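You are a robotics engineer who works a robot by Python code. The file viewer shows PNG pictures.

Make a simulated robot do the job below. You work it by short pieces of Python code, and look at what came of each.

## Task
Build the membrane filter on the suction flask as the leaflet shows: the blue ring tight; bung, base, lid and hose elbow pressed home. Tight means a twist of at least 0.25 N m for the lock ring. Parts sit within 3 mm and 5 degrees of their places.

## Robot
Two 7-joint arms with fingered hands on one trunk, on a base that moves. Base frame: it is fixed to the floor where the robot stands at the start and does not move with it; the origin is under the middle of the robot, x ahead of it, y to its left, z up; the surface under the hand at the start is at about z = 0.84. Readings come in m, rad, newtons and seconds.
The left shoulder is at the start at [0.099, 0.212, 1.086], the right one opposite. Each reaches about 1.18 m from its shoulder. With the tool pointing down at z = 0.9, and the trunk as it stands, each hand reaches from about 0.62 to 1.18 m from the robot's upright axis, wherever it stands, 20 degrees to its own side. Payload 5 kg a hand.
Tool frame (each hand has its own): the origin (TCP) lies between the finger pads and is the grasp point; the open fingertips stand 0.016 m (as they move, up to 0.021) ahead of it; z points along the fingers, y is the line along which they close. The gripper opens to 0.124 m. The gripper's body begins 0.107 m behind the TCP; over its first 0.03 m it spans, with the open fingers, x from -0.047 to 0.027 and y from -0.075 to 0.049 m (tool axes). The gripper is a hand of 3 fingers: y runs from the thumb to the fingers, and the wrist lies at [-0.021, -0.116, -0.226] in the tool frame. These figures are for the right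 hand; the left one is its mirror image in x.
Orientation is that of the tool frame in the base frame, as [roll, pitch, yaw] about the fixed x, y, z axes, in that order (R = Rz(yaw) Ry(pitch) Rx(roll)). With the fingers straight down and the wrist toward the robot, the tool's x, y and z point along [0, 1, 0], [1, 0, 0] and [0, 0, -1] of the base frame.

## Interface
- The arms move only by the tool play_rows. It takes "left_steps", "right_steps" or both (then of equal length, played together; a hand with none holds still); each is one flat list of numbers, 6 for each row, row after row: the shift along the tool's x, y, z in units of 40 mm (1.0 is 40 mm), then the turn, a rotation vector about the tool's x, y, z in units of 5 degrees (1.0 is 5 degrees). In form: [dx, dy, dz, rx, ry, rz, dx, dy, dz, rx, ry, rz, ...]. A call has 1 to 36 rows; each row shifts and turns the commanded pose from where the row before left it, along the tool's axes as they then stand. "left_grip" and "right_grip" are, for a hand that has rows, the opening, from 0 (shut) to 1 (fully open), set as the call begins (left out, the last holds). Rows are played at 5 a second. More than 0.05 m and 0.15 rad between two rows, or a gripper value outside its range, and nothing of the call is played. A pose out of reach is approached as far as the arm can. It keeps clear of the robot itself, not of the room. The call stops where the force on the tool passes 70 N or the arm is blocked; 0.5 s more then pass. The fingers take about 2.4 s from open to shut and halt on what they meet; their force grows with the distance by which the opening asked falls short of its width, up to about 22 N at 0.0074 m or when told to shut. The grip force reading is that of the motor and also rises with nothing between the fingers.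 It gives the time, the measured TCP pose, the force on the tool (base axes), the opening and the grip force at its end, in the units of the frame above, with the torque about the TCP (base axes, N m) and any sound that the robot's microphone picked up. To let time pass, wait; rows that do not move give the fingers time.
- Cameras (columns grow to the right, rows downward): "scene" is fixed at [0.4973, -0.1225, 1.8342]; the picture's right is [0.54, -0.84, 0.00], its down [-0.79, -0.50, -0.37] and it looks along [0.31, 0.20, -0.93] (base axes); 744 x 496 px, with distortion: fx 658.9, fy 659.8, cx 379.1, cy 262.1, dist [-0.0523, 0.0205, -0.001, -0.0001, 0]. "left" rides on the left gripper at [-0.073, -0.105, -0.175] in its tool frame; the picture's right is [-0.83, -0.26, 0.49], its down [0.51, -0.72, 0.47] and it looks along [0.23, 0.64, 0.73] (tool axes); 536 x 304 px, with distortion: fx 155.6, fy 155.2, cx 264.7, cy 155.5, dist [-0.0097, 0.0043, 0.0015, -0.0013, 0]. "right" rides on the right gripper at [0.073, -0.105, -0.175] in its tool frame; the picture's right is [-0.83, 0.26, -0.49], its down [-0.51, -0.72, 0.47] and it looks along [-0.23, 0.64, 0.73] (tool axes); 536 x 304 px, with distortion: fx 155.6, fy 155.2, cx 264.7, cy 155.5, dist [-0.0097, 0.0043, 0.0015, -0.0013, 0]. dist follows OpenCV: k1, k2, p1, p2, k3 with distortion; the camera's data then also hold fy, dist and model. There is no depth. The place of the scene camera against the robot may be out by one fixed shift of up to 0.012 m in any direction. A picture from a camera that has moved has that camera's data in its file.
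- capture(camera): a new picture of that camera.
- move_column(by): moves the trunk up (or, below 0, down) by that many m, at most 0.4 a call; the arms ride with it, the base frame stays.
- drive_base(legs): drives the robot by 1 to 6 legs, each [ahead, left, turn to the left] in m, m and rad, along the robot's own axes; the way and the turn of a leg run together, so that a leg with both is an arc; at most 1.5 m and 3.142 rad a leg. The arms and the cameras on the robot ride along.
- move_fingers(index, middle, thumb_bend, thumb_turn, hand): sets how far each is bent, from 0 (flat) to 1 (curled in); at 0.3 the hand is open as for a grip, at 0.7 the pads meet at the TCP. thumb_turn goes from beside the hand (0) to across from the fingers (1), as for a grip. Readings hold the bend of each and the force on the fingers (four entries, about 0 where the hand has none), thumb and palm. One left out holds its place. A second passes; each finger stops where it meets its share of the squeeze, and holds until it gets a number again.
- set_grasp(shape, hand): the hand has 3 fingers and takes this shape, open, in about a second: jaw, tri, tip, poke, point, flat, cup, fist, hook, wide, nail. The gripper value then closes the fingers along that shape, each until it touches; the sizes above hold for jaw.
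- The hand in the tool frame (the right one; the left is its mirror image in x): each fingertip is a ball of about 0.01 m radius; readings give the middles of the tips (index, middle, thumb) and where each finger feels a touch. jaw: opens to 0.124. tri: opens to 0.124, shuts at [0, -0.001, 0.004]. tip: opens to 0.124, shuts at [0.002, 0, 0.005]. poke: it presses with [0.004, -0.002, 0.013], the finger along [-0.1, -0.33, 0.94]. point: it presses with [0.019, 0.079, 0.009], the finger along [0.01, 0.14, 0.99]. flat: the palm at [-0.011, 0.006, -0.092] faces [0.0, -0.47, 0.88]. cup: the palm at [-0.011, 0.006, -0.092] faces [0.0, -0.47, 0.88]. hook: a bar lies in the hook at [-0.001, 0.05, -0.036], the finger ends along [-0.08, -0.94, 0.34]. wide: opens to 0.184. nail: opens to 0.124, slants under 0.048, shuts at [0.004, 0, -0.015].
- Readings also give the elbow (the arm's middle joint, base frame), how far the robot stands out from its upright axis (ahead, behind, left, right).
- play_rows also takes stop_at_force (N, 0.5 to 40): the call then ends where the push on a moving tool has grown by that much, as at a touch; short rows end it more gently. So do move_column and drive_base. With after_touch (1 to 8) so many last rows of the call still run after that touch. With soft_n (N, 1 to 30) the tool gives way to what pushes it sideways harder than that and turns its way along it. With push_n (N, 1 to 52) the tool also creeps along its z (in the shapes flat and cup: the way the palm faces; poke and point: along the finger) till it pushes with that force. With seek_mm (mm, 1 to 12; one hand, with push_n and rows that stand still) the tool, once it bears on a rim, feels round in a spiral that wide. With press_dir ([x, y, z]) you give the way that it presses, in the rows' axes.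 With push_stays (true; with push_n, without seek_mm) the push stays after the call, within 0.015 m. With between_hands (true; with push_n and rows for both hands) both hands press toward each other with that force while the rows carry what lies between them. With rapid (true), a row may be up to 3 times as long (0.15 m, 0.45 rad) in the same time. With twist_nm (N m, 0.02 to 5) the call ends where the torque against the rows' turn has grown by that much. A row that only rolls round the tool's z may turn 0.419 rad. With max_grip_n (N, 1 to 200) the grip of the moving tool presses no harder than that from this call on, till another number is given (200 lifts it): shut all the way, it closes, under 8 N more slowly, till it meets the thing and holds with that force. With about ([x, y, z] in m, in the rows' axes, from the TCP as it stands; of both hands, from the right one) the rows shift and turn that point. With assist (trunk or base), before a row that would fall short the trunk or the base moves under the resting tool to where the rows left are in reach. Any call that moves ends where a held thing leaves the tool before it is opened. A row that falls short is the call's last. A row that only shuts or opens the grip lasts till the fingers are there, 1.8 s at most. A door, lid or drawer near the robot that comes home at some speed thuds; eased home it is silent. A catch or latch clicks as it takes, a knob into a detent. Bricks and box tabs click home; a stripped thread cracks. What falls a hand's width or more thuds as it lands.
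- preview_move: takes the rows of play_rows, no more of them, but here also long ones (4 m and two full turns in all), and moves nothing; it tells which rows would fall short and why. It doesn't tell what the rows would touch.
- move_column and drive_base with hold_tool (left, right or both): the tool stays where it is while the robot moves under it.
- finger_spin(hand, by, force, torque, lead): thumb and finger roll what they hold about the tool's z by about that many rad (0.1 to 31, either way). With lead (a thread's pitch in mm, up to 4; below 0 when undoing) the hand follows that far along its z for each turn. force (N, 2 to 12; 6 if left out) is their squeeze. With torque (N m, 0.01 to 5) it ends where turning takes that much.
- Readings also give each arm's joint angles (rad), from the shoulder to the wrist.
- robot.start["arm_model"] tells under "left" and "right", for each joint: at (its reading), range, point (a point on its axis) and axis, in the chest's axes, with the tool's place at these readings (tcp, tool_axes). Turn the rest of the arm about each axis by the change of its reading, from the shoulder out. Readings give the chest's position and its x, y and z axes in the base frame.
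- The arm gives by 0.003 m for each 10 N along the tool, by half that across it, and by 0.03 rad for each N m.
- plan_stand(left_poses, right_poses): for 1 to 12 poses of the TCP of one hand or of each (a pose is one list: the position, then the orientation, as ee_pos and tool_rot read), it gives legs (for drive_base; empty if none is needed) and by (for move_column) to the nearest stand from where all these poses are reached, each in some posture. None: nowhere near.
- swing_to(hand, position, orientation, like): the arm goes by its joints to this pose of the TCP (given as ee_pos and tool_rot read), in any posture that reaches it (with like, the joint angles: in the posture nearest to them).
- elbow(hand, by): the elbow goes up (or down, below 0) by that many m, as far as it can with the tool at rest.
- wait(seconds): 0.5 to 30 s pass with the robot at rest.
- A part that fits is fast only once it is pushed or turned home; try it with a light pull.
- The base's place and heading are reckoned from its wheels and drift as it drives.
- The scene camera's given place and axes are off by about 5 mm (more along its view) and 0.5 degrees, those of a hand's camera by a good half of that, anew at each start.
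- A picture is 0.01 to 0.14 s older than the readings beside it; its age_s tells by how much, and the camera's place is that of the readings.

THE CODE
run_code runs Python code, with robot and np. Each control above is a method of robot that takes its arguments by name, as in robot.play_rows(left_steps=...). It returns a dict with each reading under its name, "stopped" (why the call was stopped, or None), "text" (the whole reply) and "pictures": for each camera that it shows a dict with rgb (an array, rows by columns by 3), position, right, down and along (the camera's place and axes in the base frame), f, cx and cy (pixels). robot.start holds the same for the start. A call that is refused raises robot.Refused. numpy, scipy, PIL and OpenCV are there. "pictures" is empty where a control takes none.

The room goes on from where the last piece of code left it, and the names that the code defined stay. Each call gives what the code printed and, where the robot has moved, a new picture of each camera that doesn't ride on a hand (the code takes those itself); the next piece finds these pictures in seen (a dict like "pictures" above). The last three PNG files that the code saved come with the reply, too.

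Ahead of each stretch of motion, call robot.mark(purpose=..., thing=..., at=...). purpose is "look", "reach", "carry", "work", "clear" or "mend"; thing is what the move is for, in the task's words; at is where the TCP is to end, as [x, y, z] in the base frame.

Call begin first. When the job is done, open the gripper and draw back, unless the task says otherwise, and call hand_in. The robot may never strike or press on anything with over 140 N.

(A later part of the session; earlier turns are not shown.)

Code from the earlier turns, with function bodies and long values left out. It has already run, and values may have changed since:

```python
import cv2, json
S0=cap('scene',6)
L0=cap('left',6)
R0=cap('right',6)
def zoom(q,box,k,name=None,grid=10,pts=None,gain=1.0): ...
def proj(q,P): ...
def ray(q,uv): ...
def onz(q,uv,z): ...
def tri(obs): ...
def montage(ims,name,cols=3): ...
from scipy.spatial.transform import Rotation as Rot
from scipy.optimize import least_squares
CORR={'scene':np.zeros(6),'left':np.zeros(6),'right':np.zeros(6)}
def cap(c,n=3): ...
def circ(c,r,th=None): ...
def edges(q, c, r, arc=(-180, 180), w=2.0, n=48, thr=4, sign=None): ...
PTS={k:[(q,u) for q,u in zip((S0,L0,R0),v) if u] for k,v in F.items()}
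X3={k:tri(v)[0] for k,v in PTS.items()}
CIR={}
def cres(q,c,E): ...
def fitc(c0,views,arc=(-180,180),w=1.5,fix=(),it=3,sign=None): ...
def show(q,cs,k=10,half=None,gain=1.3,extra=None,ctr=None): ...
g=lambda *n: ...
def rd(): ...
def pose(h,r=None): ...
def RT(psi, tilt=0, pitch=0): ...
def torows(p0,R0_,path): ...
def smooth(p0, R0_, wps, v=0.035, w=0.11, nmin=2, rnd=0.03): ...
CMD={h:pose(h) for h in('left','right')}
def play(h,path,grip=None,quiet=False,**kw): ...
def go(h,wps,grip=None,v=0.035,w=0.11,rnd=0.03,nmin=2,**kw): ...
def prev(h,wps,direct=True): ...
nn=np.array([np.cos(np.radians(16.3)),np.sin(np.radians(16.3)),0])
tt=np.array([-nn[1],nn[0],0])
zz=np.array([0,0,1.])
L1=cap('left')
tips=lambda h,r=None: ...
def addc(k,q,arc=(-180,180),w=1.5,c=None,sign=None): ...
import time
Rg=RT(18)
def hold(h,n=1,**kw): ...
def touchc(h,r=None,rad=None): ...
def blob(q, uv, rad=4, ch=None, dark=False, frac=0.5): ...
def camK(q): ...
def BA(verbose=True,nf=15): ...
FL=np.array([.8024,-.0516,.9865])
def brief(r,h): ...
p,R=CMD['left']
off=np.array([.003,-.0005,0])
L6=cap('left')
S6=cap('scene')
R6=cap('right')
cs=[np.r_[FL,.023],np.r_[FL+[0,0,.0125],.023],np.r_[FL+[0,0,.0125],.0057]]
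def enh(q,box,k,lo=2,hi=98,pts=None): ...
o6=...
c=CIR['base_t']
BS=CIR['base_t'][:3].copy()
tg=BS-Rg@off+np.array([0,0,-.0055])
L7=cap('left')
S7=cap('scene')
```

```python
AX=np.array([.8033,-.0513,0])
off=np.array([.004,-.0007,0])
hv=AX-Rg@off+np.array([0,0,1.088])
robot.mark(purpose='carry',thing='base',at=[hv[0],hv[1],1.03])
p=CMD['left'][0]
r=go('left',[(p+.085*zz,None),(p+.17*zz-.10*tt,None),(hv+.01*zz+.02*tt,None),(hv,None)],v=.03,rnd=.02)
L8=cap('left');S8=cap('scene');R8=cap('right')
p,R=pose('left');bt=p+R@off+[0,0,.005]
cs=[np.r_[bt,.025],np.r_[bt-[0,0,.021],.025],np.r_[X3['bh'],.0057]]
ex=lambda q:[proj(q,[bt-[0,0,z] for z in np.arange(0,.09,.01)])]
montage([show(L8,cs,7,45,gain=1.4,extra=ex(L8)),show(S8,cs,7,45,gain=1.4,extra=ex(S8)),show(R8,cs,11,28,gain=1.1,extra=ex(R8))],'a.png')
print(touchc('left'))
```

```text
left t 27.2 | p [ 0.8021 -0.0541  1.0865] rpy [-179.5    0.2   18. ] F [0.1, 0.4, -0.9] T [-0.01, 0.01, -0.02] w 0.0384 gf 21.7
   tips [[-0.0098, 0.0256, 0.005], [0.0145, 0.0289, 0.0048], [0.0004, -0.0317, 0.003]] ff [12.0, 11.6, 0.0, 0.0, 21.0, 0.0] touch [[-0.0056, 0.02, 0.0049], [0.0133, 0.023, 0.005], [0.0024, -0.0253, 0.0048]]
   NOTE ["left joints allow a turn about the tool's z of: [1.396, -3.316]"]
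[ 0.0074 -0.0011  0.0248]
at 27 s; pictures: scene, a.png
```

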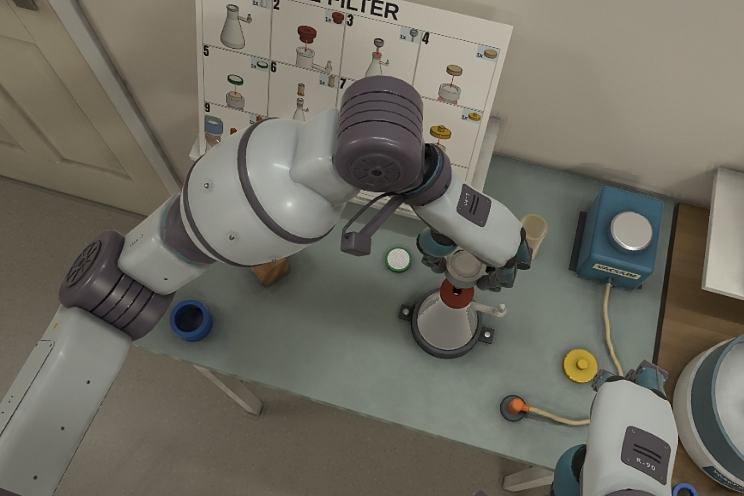

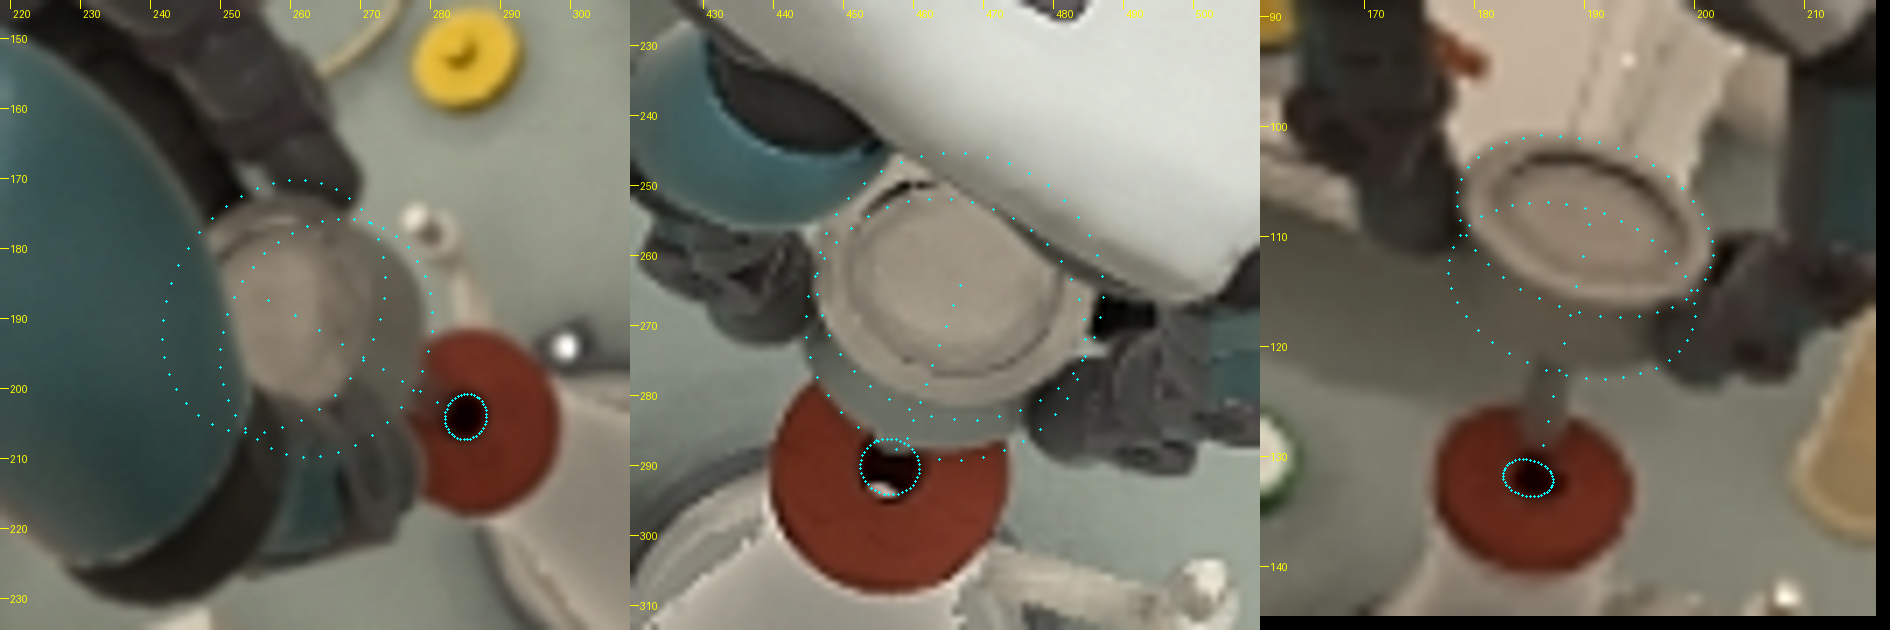

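```python
rr=robot.capture(camera='left');print(rr['text'][:900]);print(L8['position'],CMD['left'][0])
montage([enh(L8,(244,166,300,222),11),enh(S8,(438,242,494,298),11),enh(R8,(172,98,212,138),15)],'a.png')
```

```text
taken
[0.699  0.0225 1.2621] [ 0.7997 -0.0532  1.088 ]
at 27 s; pictures: a.png
```

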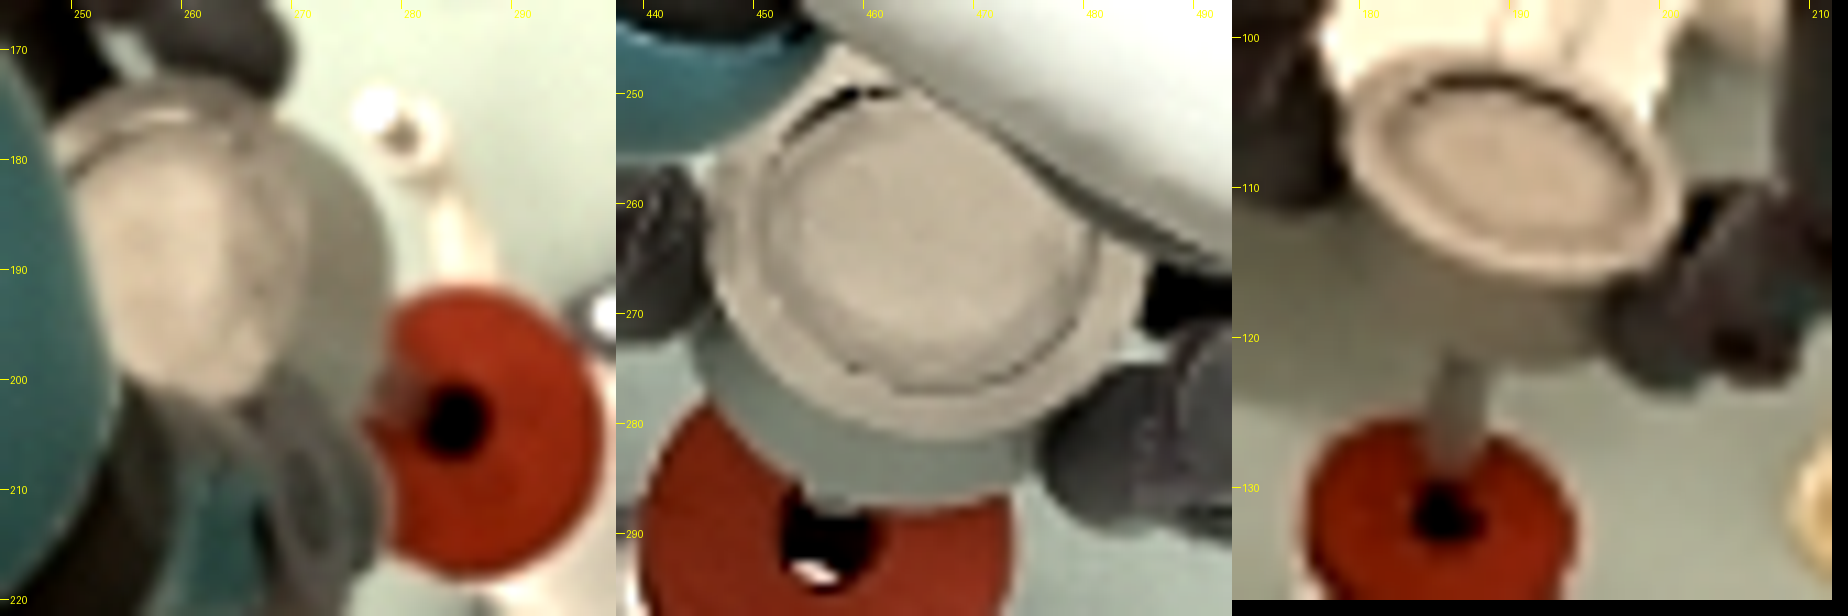

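```python
def campose(q,h):
    # TCP pose that goes with a hand camera picture
    ref,r0=(L0,robot.start) if h=='left' else (R0,robot.start)
    p0,R0_=pose(h,r0);camK(ref);camK(q)
    Rct=ref['_R']@R0_; t=R0_.T@(ref['position']-p0)
    R=q['_R'].T@Rct; return q['position']-R@t,R
p8,R8_=campose(L8,'left');print(p8,Rot.from_matrix(R8_).as_euler('xyz',degrees=True))
print('hole',tri([(L8,blob(L8,(285,204),5,ch=(1,0,0),dark=True))]+o6),proj(L8,X3['bh']),blob(L8,(285,204),5,ch=(1,0,0),dark=True))
print('tip',tri([(R8,(186.6,128.4)),(L8,(280.1,200.8)),(S8,(457.7,284.9))]))
c0=[*(bt+[.002,.001,0]),.025]
ct,Es,e=fitc(c0,[(S8,(-100,70)),(R8,(-180,180)),(L8,(-60,20))],w=1.5,fix=(3,));print(ct,e)
cb,Es,e=fitc([ct[0],ct[1],ct[2]-.0205,.025],[(S8,(-70,30)),(L8,(-10,70))],w=1.5,fix=(2,3));print(cb,e)
ci,Es,e=fitc([*ct[:3],.0192],[(S8,(-140,70)),(R8,(-180,180))],w=1.,fix=(2,));print(ci,e)
montage([show(L8,[ct,cb],11,28,gain=1.5),show(S8,[ct,cb,ci],11,28,gain=1.4),show(R8,[ct,cb,ci],15,20,gain=1.1)],'a.png')
```

```text
[ 0.8002 -0.0539  1.0869] [-179.561     0.2434   18.0231]
hole (array([ 0.8035, -0.0513,  0.9989]), [array([0.3, 0. ]), array([0.1, 0.2]), array([ 0.1, -0.1]), array([-0.1,  0.1])]) [[285.0665 204.0605]] (284.77747212350795, 203.952927617622)
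tip (array([ 0.8045, -0.052 ,  1.0168]), [array([-0.4, -0.3]), array([0.3, 0.4]), array([1.4, 0.5])])
[ 0.8077 -0.0506  1.0919  0.025 ] [0.49, 0.43, 0.51]
[ 0.8063 -0.0497  1.0714  0.025 ] [0.47, 0.41]
[ 0.8072 -0.0509  1.0919  0.0195] [0.36, 0.36]
at 27 s; pictures: a.png
```

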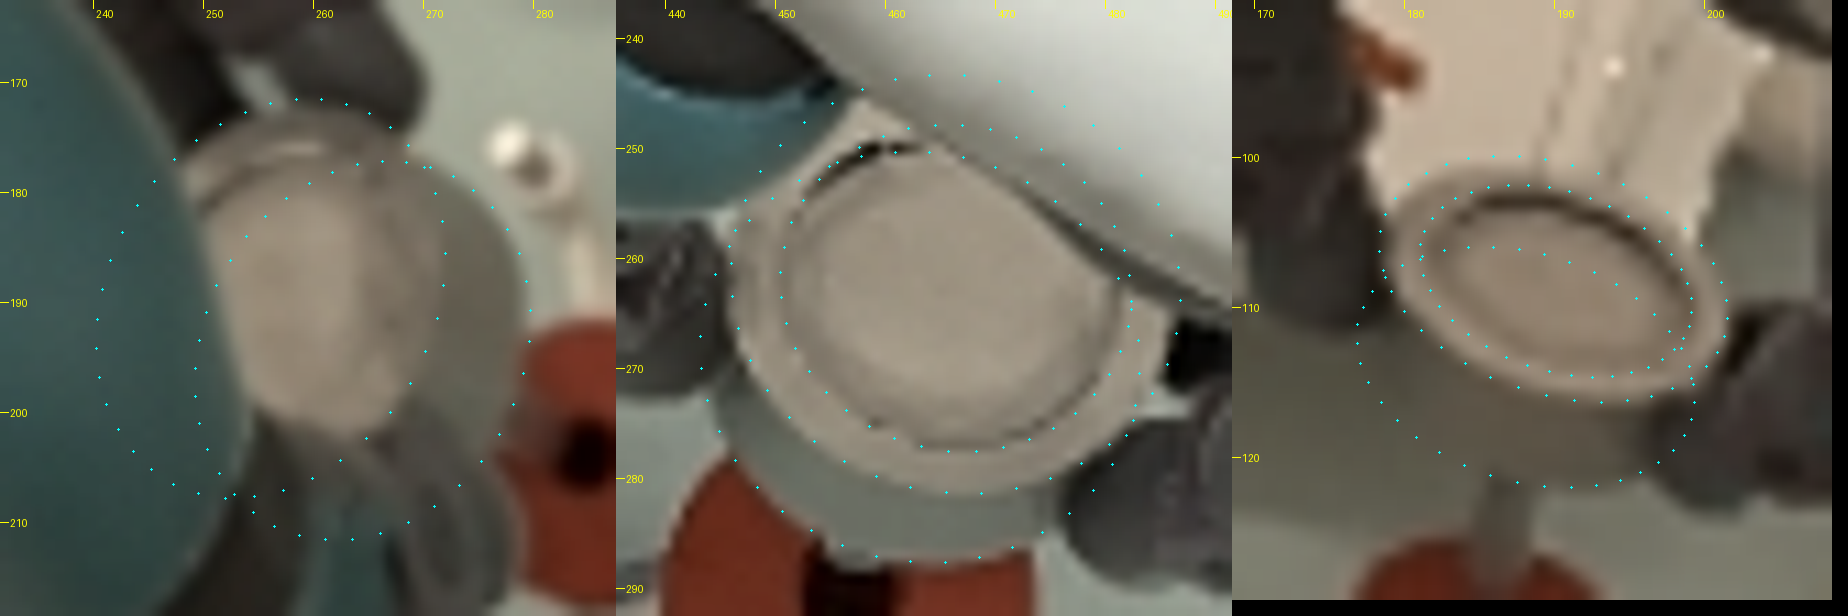

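```python
def hullpts(q,A,Bp,ra,rb=None,step=0.7):
    rb=ra if rb is None else rb
    A=np.array(A,float);Bp=np.array(Bp,float);d=(A-Bp)/np.linalg.norm(A-Bp)
    e1=np.cross(d,[0,1,0]);e1/=np.linalg.norm(e1);e2=np.cross(d,e1);th=np.linspace(0,2*np.pi,60,endpoint=False)
    c=np.outer(np.cos(th),e1)+np.outer(np.sin(th),e2)
    P=proj(q,np.r_[A+ra*c,Bp+rb*c]);Hh=cv2.convexHull(P.astype(np.float32))[:,0].astype(float)
    Hh=np.r_[Hh,Hh[:1]];s=np.r_[0,np.cumsum(np.linalg.norm(np.diff(Hh,axis=0),axis=1))];u=np.arange(0,s[-1],step)
    return np.c_[np.interp(u,s,Hh[:,0]),np.interp(u,s,Hh[:,1])]
print(tri([(R8,(186.6,128.4)),(L8,(280.1,200.8))]))
top=np.array([.8074,-.0507,1.092]);tip=np.array([.8045,-.052,1.017])
hp=lambda q:[hullpts(q,tip+(top-tip)*.5,tip,.005)]
montage([enh(L8,(270,190,294,214),26,pts=hp(L8)),enh(S8,(446,276,470,300),26,pts=hp(S8)),enh(R8,(175,115,199,139),26,pts=hp(R8))],'a.png')
```

```text
(array([ 0.8053, -0.053 ,  1.0156]), [array([ 0.1, -0.1]), array([0.1, 0.1])])
at 27 s; pictures: a.png
```

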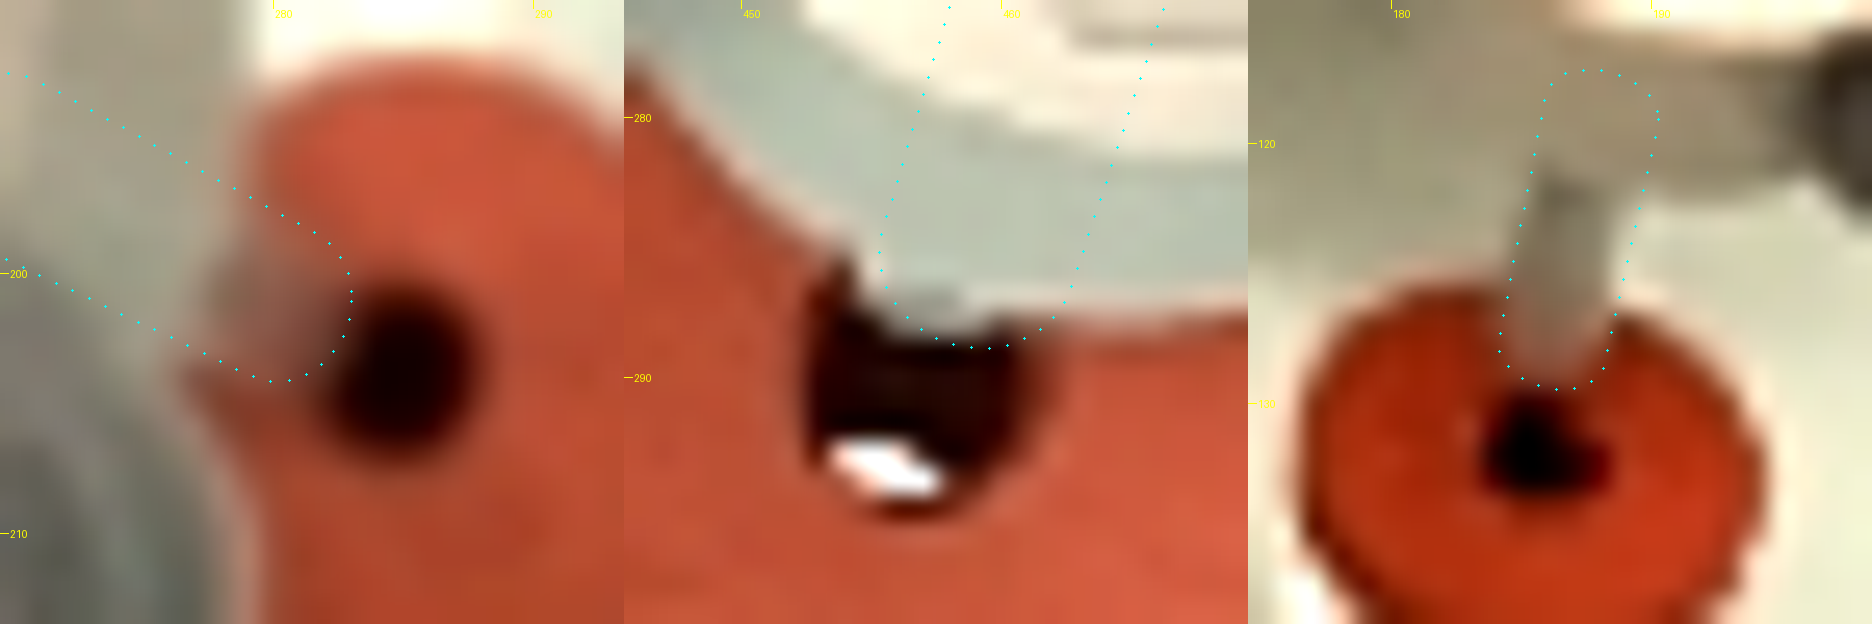

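```python
tip=np.array([.8042,-.0510,1.016])
ax=(top-tip)/np.linalg.norm(top-tip);rv=np.cross(ax,zz)*0.9;print(np.degrees(rv))
Q=Rot.from_rotvec(rv).as_matrix();H=np.array([.8034,-.0512,1.016])
p,R=CMD['left'];p1=H+Q@(p-tip);R1_=Q@R;print(p1)
path=[((p+p1)/2-.001*zz,Rot.from_rotvec(rv/2).as_matrix()@R),(p1-.004*zz,R1_)]+[(p1-d*zz,R1_) for d in np.arange(.008,.0725,.0045)]
robot.mark(purpose='carry',thing='base',at=[p1[0],p1[1],1.025])
r=play('left',path,stop_at_force=7)
L9=cap('left');S9=cap('scene');R9=cap('right')
p,R=campose(L9,'left');bt=p+R@[.0078,-.0008,-.005];print(p,bt)
cs=[np.r_[bt,.025],np.r_[bt-[0,0,.021],.025],np.r_[X3['bh'],.023]]
montage([show(L9,cs,7,45,gain=1.4),show(S9,cs,7,45,gain=1.4),show(R9,cs,11,28,gain=1.1)],'a.png')
```

```text
[ 0.2034 -2.1693  0.    ]
[ 0.7962 -0.0537  1.0878]
left t 31.1 | p [ 0.7971 -0.0531  1.0273] rpy [179.9  -2.   18. ] F [0.4, -0.7, 1.6] T [-0.03, -0.03, 0.0] w 0.0385 gf 21.8
   tips [[-0.0096, 0.0259, 0.0045], [0.0145, 0.0289, 0.0048], [0.0, -0.0318, 0.0034]] ff [12.4, 11.4, 0.0, 0.0, 20.6, 0.1] touch [[-0.0053, 0.0203, 0.0048], [0.0139, 0.0232, 0.0048], [0.0019, -0.0254, 0.0034]]
   NOTE ["left joints allow a turn about the tool's z of: [2.443, -3.665]", 'heard: snap', "stopped in row 17 (left hand): the force on the tool changed by as much as was asked; the commanded pose now lies on the row's line, as far along as the tool got"]
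[ 0.7963 -0.0556  1.0275] [ 0.8033 -0.0525  1.0328]
at 31 s; pictures: scene, a.png
```

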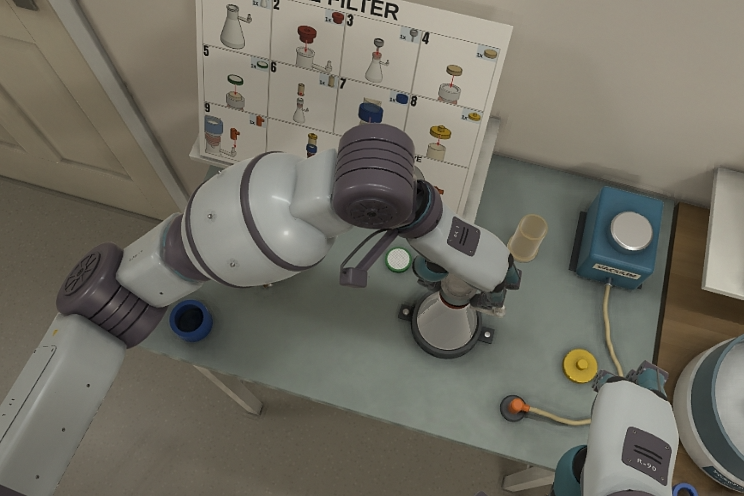

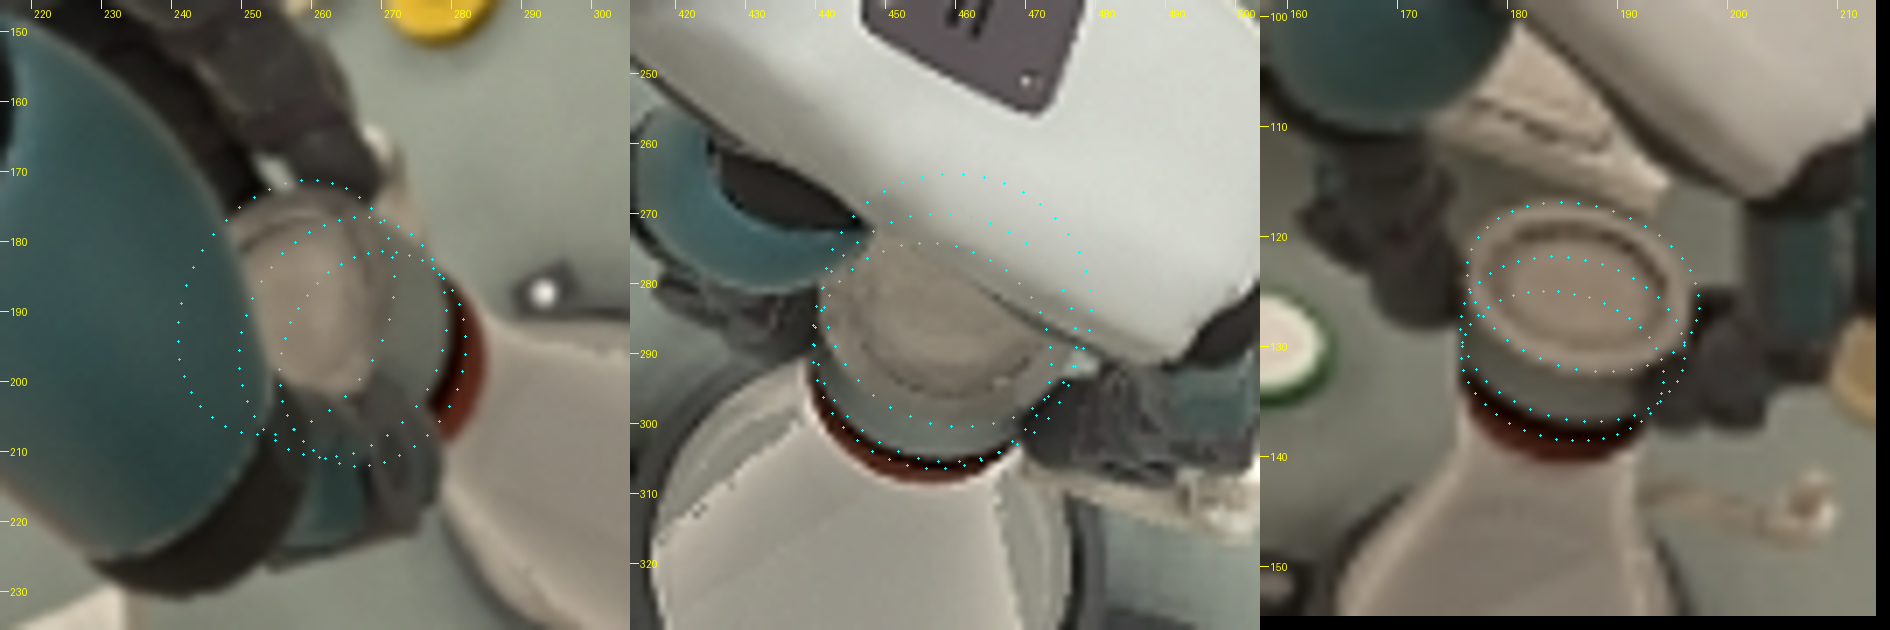

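```python
def presspull(h,thing,down=.007,up=.003):
    p,R=CMD[h]
    robot.mark(purpose='work',thing=thing,at=p.tolist())
    r1=play(h,[(p-down/2*zz,R),(p-down*zz,R),(p-down*zz,R),(p-down*zz,R)])
    r2=play(h,[(p-down/3*zz,R),(p+up*.5*zz,R),(p+up*zz,R),(p+up*zz,R),(p+up*zz,R)])
    return r1,r2
_=presspull('left','base')
```

```text
left t 32.0 | p [ 0.7955 -0.0544  1.0265] rpy [179.7  -2.2  18. ] F [1.94, -0.37, 13.18] T [-0.02, 0.0, -0.05] w 0.0377 gf 22.1
   tips [[-0.008, 0.0261, 0.0053], [0.0145, 0.0289, 0.0048], [-0.0003, -0.0319, 0.0035]] ff [14.3, 12.4, 0.1, 0.0, 20.7, 0.1] touch [[-0.0046, 0.0198, 0.0046], [0.014, 0.022, 0.0048], [0.0023, -0.0252, 0.0035]]
   NOTE ["left joints allow a turn about the tool's z of: [2.443, -3.491]"]
left t 33.1 | p [ 0.7971 -0.0532  1.0286] rpy [179.9  -1.9  18. ] F [-0.02, -0.35, -3.89] T [-0.05, 0.0, 0.01] w 0.0377 gf 22.1
   tips [[-0.008, 0.0261, 0.0053], [0.0145, 0.0289, 0.0048], [-0.0003, -0.0317, 0.0039]] ff [13.3, 10.3, 0.1, 0.0, 19.0, 0.1] touch [[-0.005, 0.0198, 0.0047], [0.0129, 0.0217, 0.006], [0.0012, -0.0246, 0.004]]
   NOTE ["left joints allow a turn about the tool's z of: [2.443, -3.665]"]
at 33 s; pictures: scene
```

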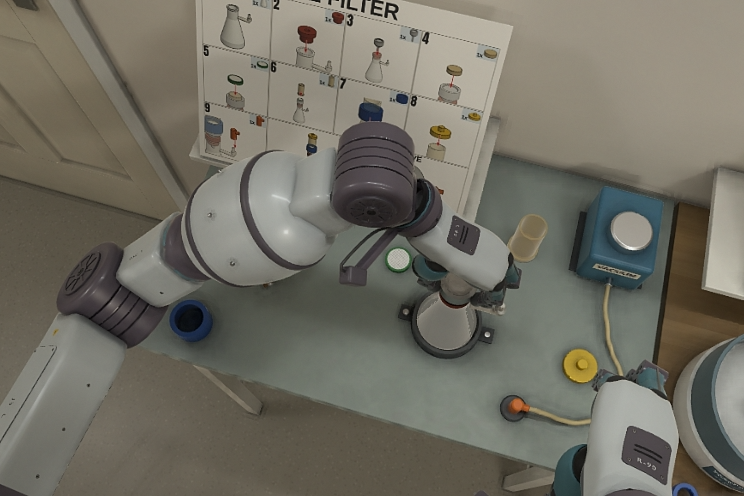

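```python
robot.mark(purpose='clear',thing='base',at=[.797,-.05,1.07])
r=hold('left',1,grip=0.48,quiet=True)
p,R=CMD['left']
D=CIR['disc_t'][:3].copy();Rd=RT(9)
tg=D-Rd@[.002,0,0]+[0,0,.006]
robot.mark(purpose='reach',thing='support disc',at=tg.tolist())
r=go('left',[(p+.035*zz,None),(p+.04*zz+.07*tt,Rg),(tg+.085*zz-.035*nn-.02*tt,Rd),(tg+.035*zz-.008*nn,None)],rnd=.02)
L10=cap('left');S10=cap('scene');R10=cap('right')
print(campose(L10,'left')[0],CMD['left'][0])
bt=np.array([.8034,-.0512,1.032]);cs=[np.r_[bt,.025],np.r_[bt,.019]]
montage([show(L10,[CIR['disc_t']],7,45,gain=1.4),show(S10,cs,12,26,gain=1.3),show(R10,cs,15,20,gain=1.1),show(L10,cs,15,20,gain=1.3),zoom(S10,(150,120,300,270),4,gain=1.4)],'a.png')
zoom(L10,(0,0,536,304),3,'b.png',grid=20,gain=1.3)
```

```text
left t 38.4 | p [0.7559 0.3635 0.8904] rpy [179.7  -0.2   9.2] F [0.5, -0.7, -0.6] T [-0.01, -0.02, 0.02] w 0.0598 gf 0.0
   tips [[-0.0086, 0.0409, 0.0042], [0.0159, 0.0397, 0.0051], [-0.0009, -0.0416, 0.0032]] ff [0.0, 0.0, 0.0, 0.0, 0.1, 0.0] touch None
   NOTE ["left joints allow a turn about the tool's z of: [2.094, -3.665]"]
[0.7534 0.3646 0.8905] [0.7589 0.365  0.8923]
at 38 s; pictures: scene, a.png, b.png
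```

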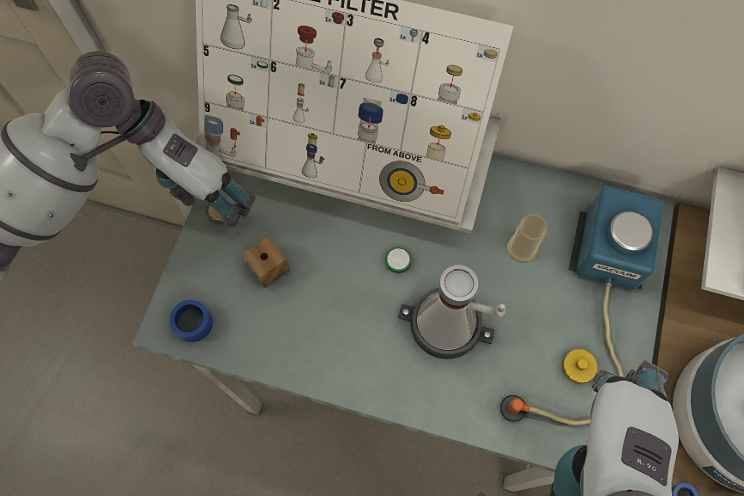

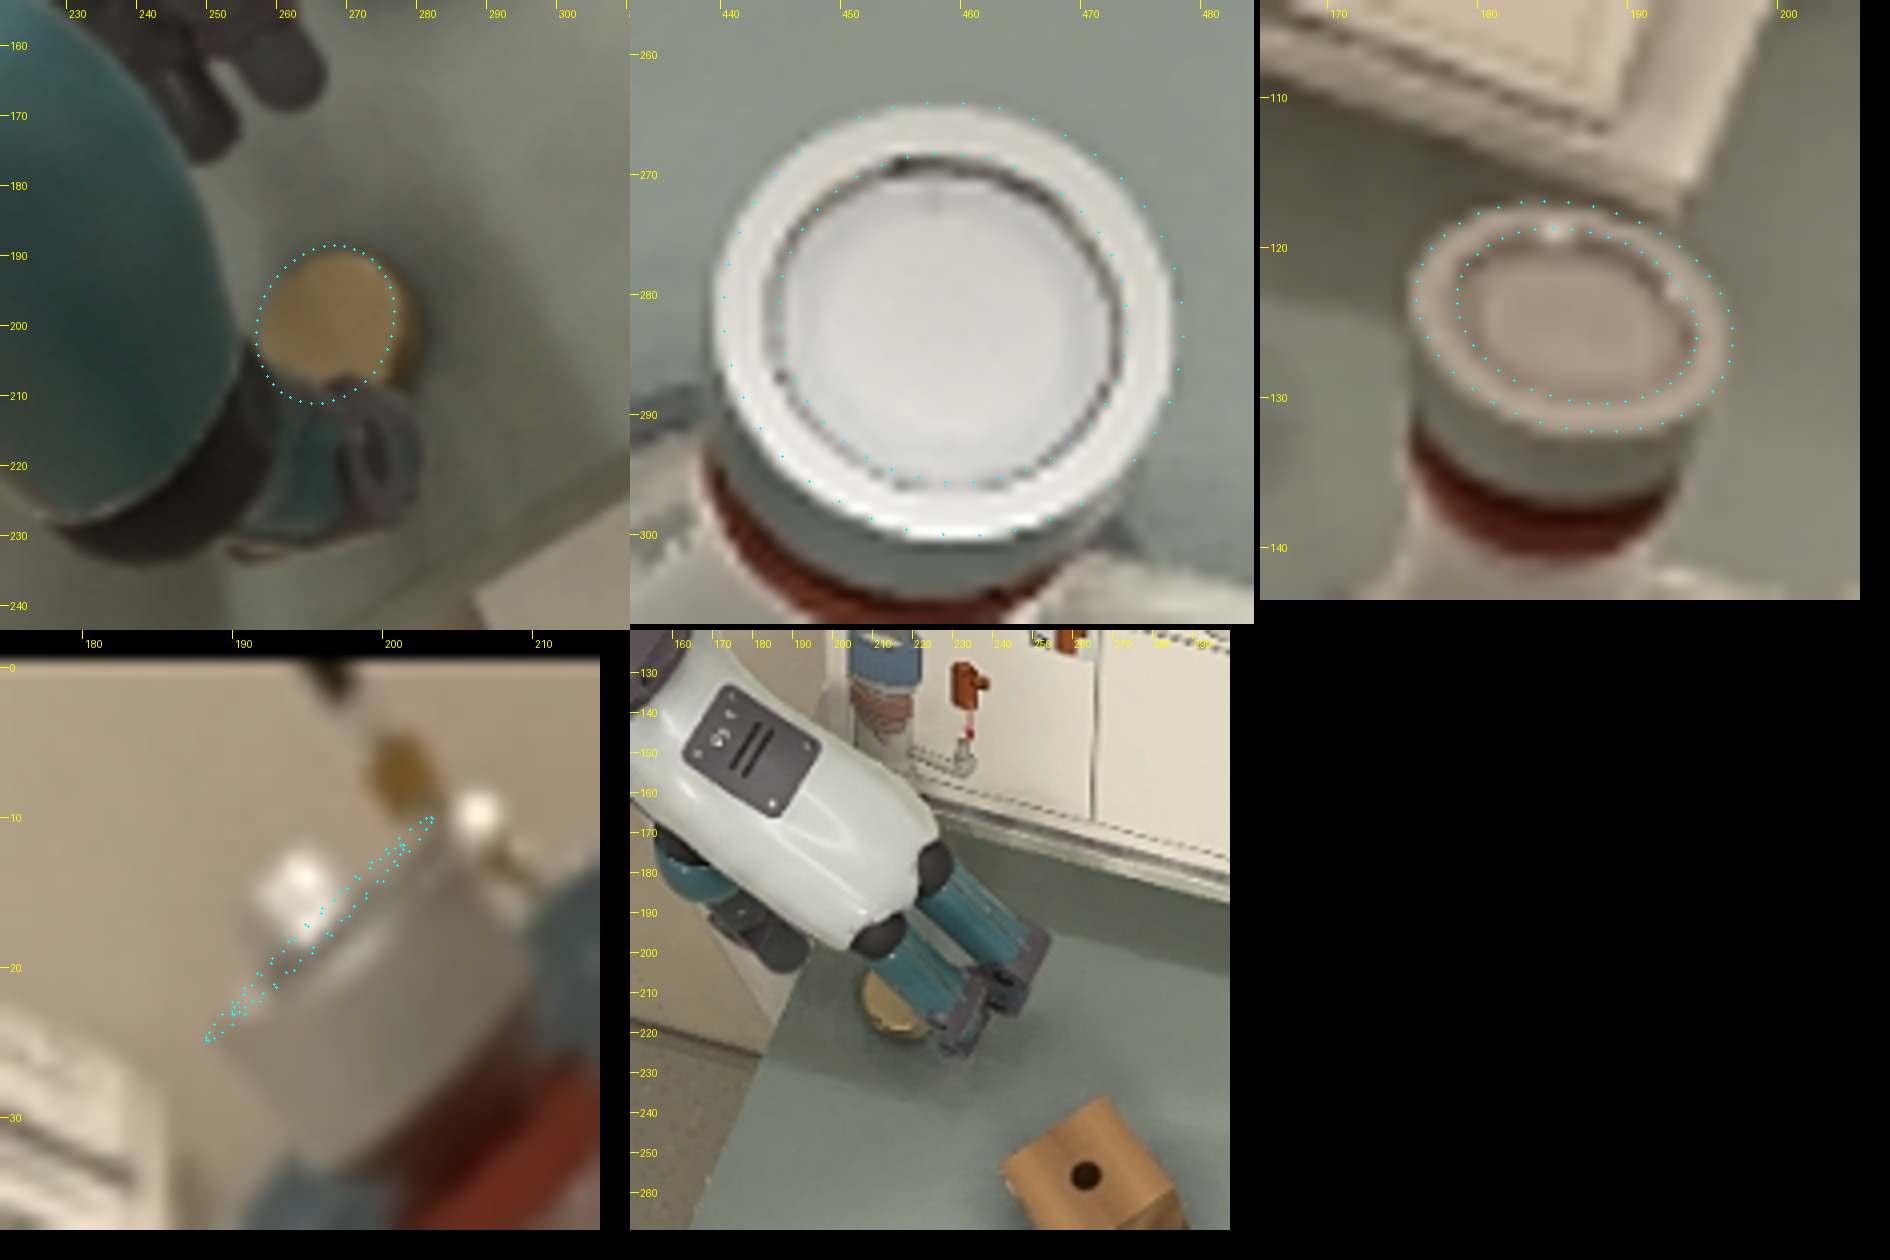

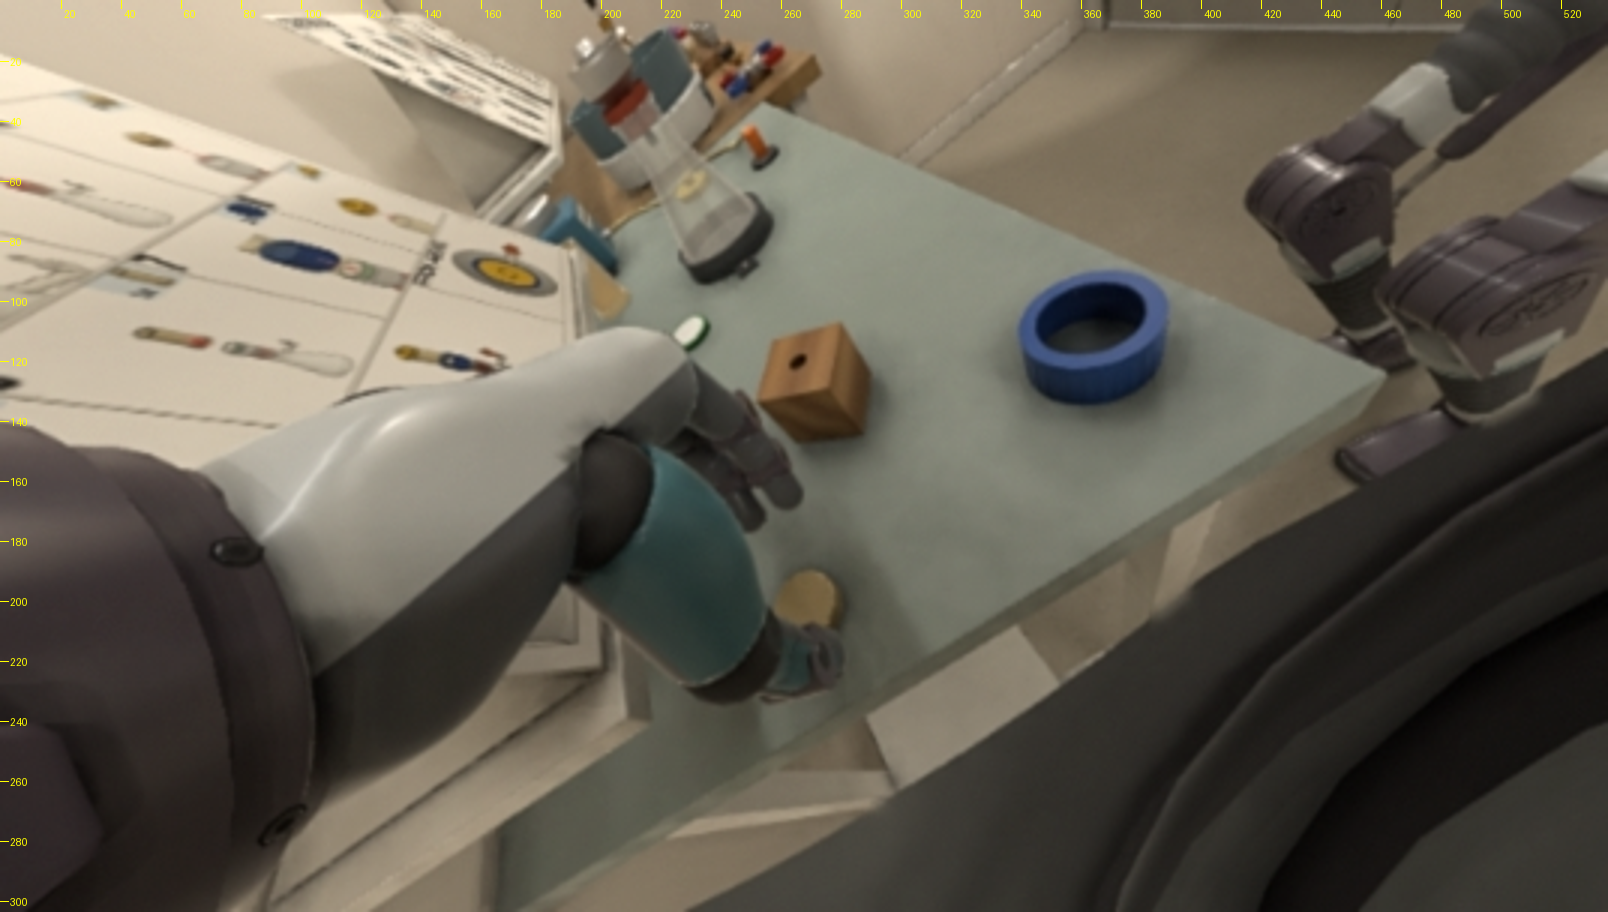

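```python
for i in range(4):
    q=robot.capture(camera='left')['pictures']['left'];q['cam']='left'
    p,R=campose(q,'left');print(p,Rot.from_matrix(R).as_euler('xyz',degrees=True).round(2),q['age_s']);time.sleep(.3)
L10=cap('left');S10=cap('scene');R10=cap('right')
print(fitc(CIR['disc_t'],[(L10,(40,290))],fix=(2,),w=2)[::2])
print(fitc(CIR['ring_i'],[L10],fix=(2,),w=2)[::2])
print(fitc([*bt,.025],[(S10,(-180,180)),(R10,(-180,180))],fix=(2,),w=1.3)[::2])
print(fitc([*bt,.025],[(S10,(-180,180))],fix=(2,),w=1.3)[::2])
```

```text
[0.7534 0.3646 0.8905] [179.68  -0.07   9.13] 0.02
[0.7534 0.3646 0.8905] [179.68  -0.07   9.13] 0.02
[0.7534 0.3646 0.8905] [179.68  -0.07   9.13] 0.02
[0.7534 0.3646 0.8905] [179.68  -0.07   9.13] 0.02
(array([0.7669, 0.3701, 0.8513, 0.0177]), [0.49])
(array([0.5907, 0.2883, 0.8708, 0.0221]), [0.08])
(array([ 0.8024, -0.0507,  1.032 ,  0.025 ]), [0.11, 0.15])
(array([ 0.8024, -0.0506,  1.032 ,  0.025 ]), [0.09])
at 38 s; pictures: none, as the robot has not moved
```

```python
print([l for l in r['text'].split('\n') if l.startswith(('robot','chest','trunk','left_elbow','left_joint'))])
def pnp(q,pts=(),cirs=(),prior=np.array([.003]*3+[.004]*3)):
    # place a hand picture against known things
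    q['d']=np.zeros(6)
    def f(x):
        q['d']=x.copy()
        return np.concatenate([x/prior]+[(proj(q,P)[0]-u)/.3 for P,u in pts]+[cres(q,c,E)/.25/np.sqrt(max(1,len(E)/8)) for c,E in cirs])
    s=least_squares(f,np.zeros(6),loss='soft_l1',f_scale=1.5,x_scale=.001);f(s.x);return s.x,np.round(s.fun[6:6+2*len(pts)],1)
for arc in((30,170),(-170,-30)):
    c,Es,e=fitc([.7669,.3701,.8513,.0176],[(L10,arc)],fix=(2,3),w=1.5);print(arc,c,e,Es[0][1][:,:2].mean(0))
c,Es,e=fitc([.7669,.3701,.8513,.0176],[(L10,(-20,170))],fix=(2,3),w=1.2,sign=(-1,-.4,1));print(c,e)
c2,Es,e=fitc([.7669,.3701,.8513,.0176],[(L10,(-170,20))],fix=(2,3),w=1.2,sign=(-1,-.4,1));print(c2,e)
montage([enh(L10,(250,180,290,220),16,pts=[proj(L10,circ(c[:3],c[3]))]),enh(L10,(250,180,290,220),16,pts=[proj(L10,circ(c2[:3],c2[3]))]),enh(L10,(330,80,400,150),9)],'a.png')
```

```text
['left_joint angles: [1.552, 0.888, -0.492, 1.531, 1.679, -1.7, -0.925]', 'left_elbow: [0.3654, 0.5709, 0.9248]', 'trunk travel left (down, up): [-0.276, 0.288]', 'robot x, y, heading: [-0.0024, 0.0032, 0.006]', 'chest position: [0.0823, 0.001, 1.1016]', 'chest axes: [[0.8085, 0.0, -0.5885], [0.0, 1.0, 0.0001], [0.5885, -0.0001, 0.8085]]']
(30, 170) [0.7667 0.3702 0.8513 0.0176] [0.22] [271.3112 192.6602]
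(-170, -30) [0.7678 0.3669 0.8513 0.0176] [0.63] [260.5966 204.7861]
[0.7668 0.37   0.8513 0.0176] [0.27]
[0.7672 0.3693 0.8513 0.0176] [0.41]
at 38 s; pictures: a.png
```

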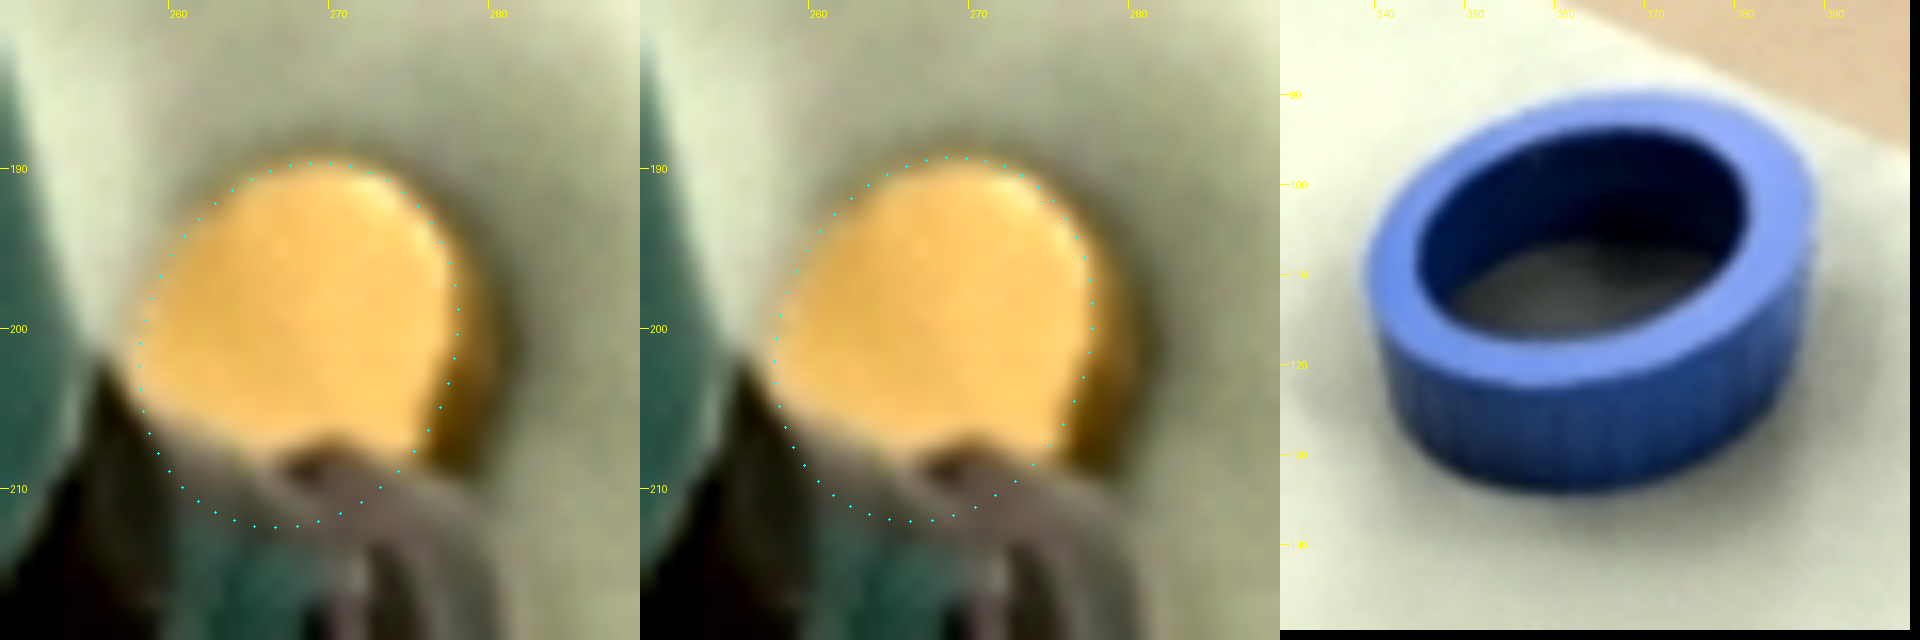

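```python
L10['d']=np.zeros(6)
Ed=fitc([.767,.3697,.8513,.0176],[(L10,(-20,250))],fix=(2,3),w=1.2,sign=(-1,-.4,1))[1][0][1]
Er=fitc(CIR['ring_i'],[L10],fix=(2,),w=2)[1][0][1]
um=blob(L10,proj(L10,X3['memb'])[0],7);us=blob(L10,proj(L10,X3['scrL'])[0],2.5)
print(um,proj(L10,X3['memb']),us,proj(L10,X3['scrL']))
d,e=pnp(L10,[(X3['memb'],um),(X3['scrL'],us)],[(CIR['disc_t'],Ed),(CIR['ring_i'],Er)]);print(d,e)
print('camera shift in base',L10['_R'].T@d[:3],'rot',np.degrees(L10['_R'].T@d[3:]))
def tcp_seen(q,h):
    p,R=campose(q,h);d=q.get('d',np.zeros(6));Q=q['_R'].T@Rot.from_rotvec(d[3:]).as_matrix().T@q['_R']
    C=np.array(q['position']);return C+q['_R'].T@d[:3]+Q@(p-C),Q@R
print(tcp_seen(L10,'left')[0])
print(proj(S10,tips('left')))
montage([zoom(S10,(160,170,270,240),8,gain=1.5,pts=[proj(S10,tcp_seen(L10,'left')[0]+np.array(r['left_fingertips'])@campose(L10,'left')[1].T)]),zoom(L10,(215,40,285,125),8,gain=1.2,pts=[proj(L10,[X3[k] for k in('memb','scrL','elb','lid')])])],'a.png')
```

```text
(229.11549294558668, 109.56425222777061) [[228.359  109.5462]] (247.87692907399062, 87.74369974751507) [[247.3968  87.2085]]
[-0.0015 -0.0016  0.0007  0.0002  0.0007  0.0004] [-0.6  1.4  0.4 -0.5]
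camera shift in base [ 0.0009 -0.0019  0.0009] rot [ 0.014   0.017  -0.0425]
[0.7545 0.3628 0.8915]
[[230.671  220.6497]
 [237.1681 207.9067]
 [187.9014 198.6305]]
at 38 s; pictures: a.png
```

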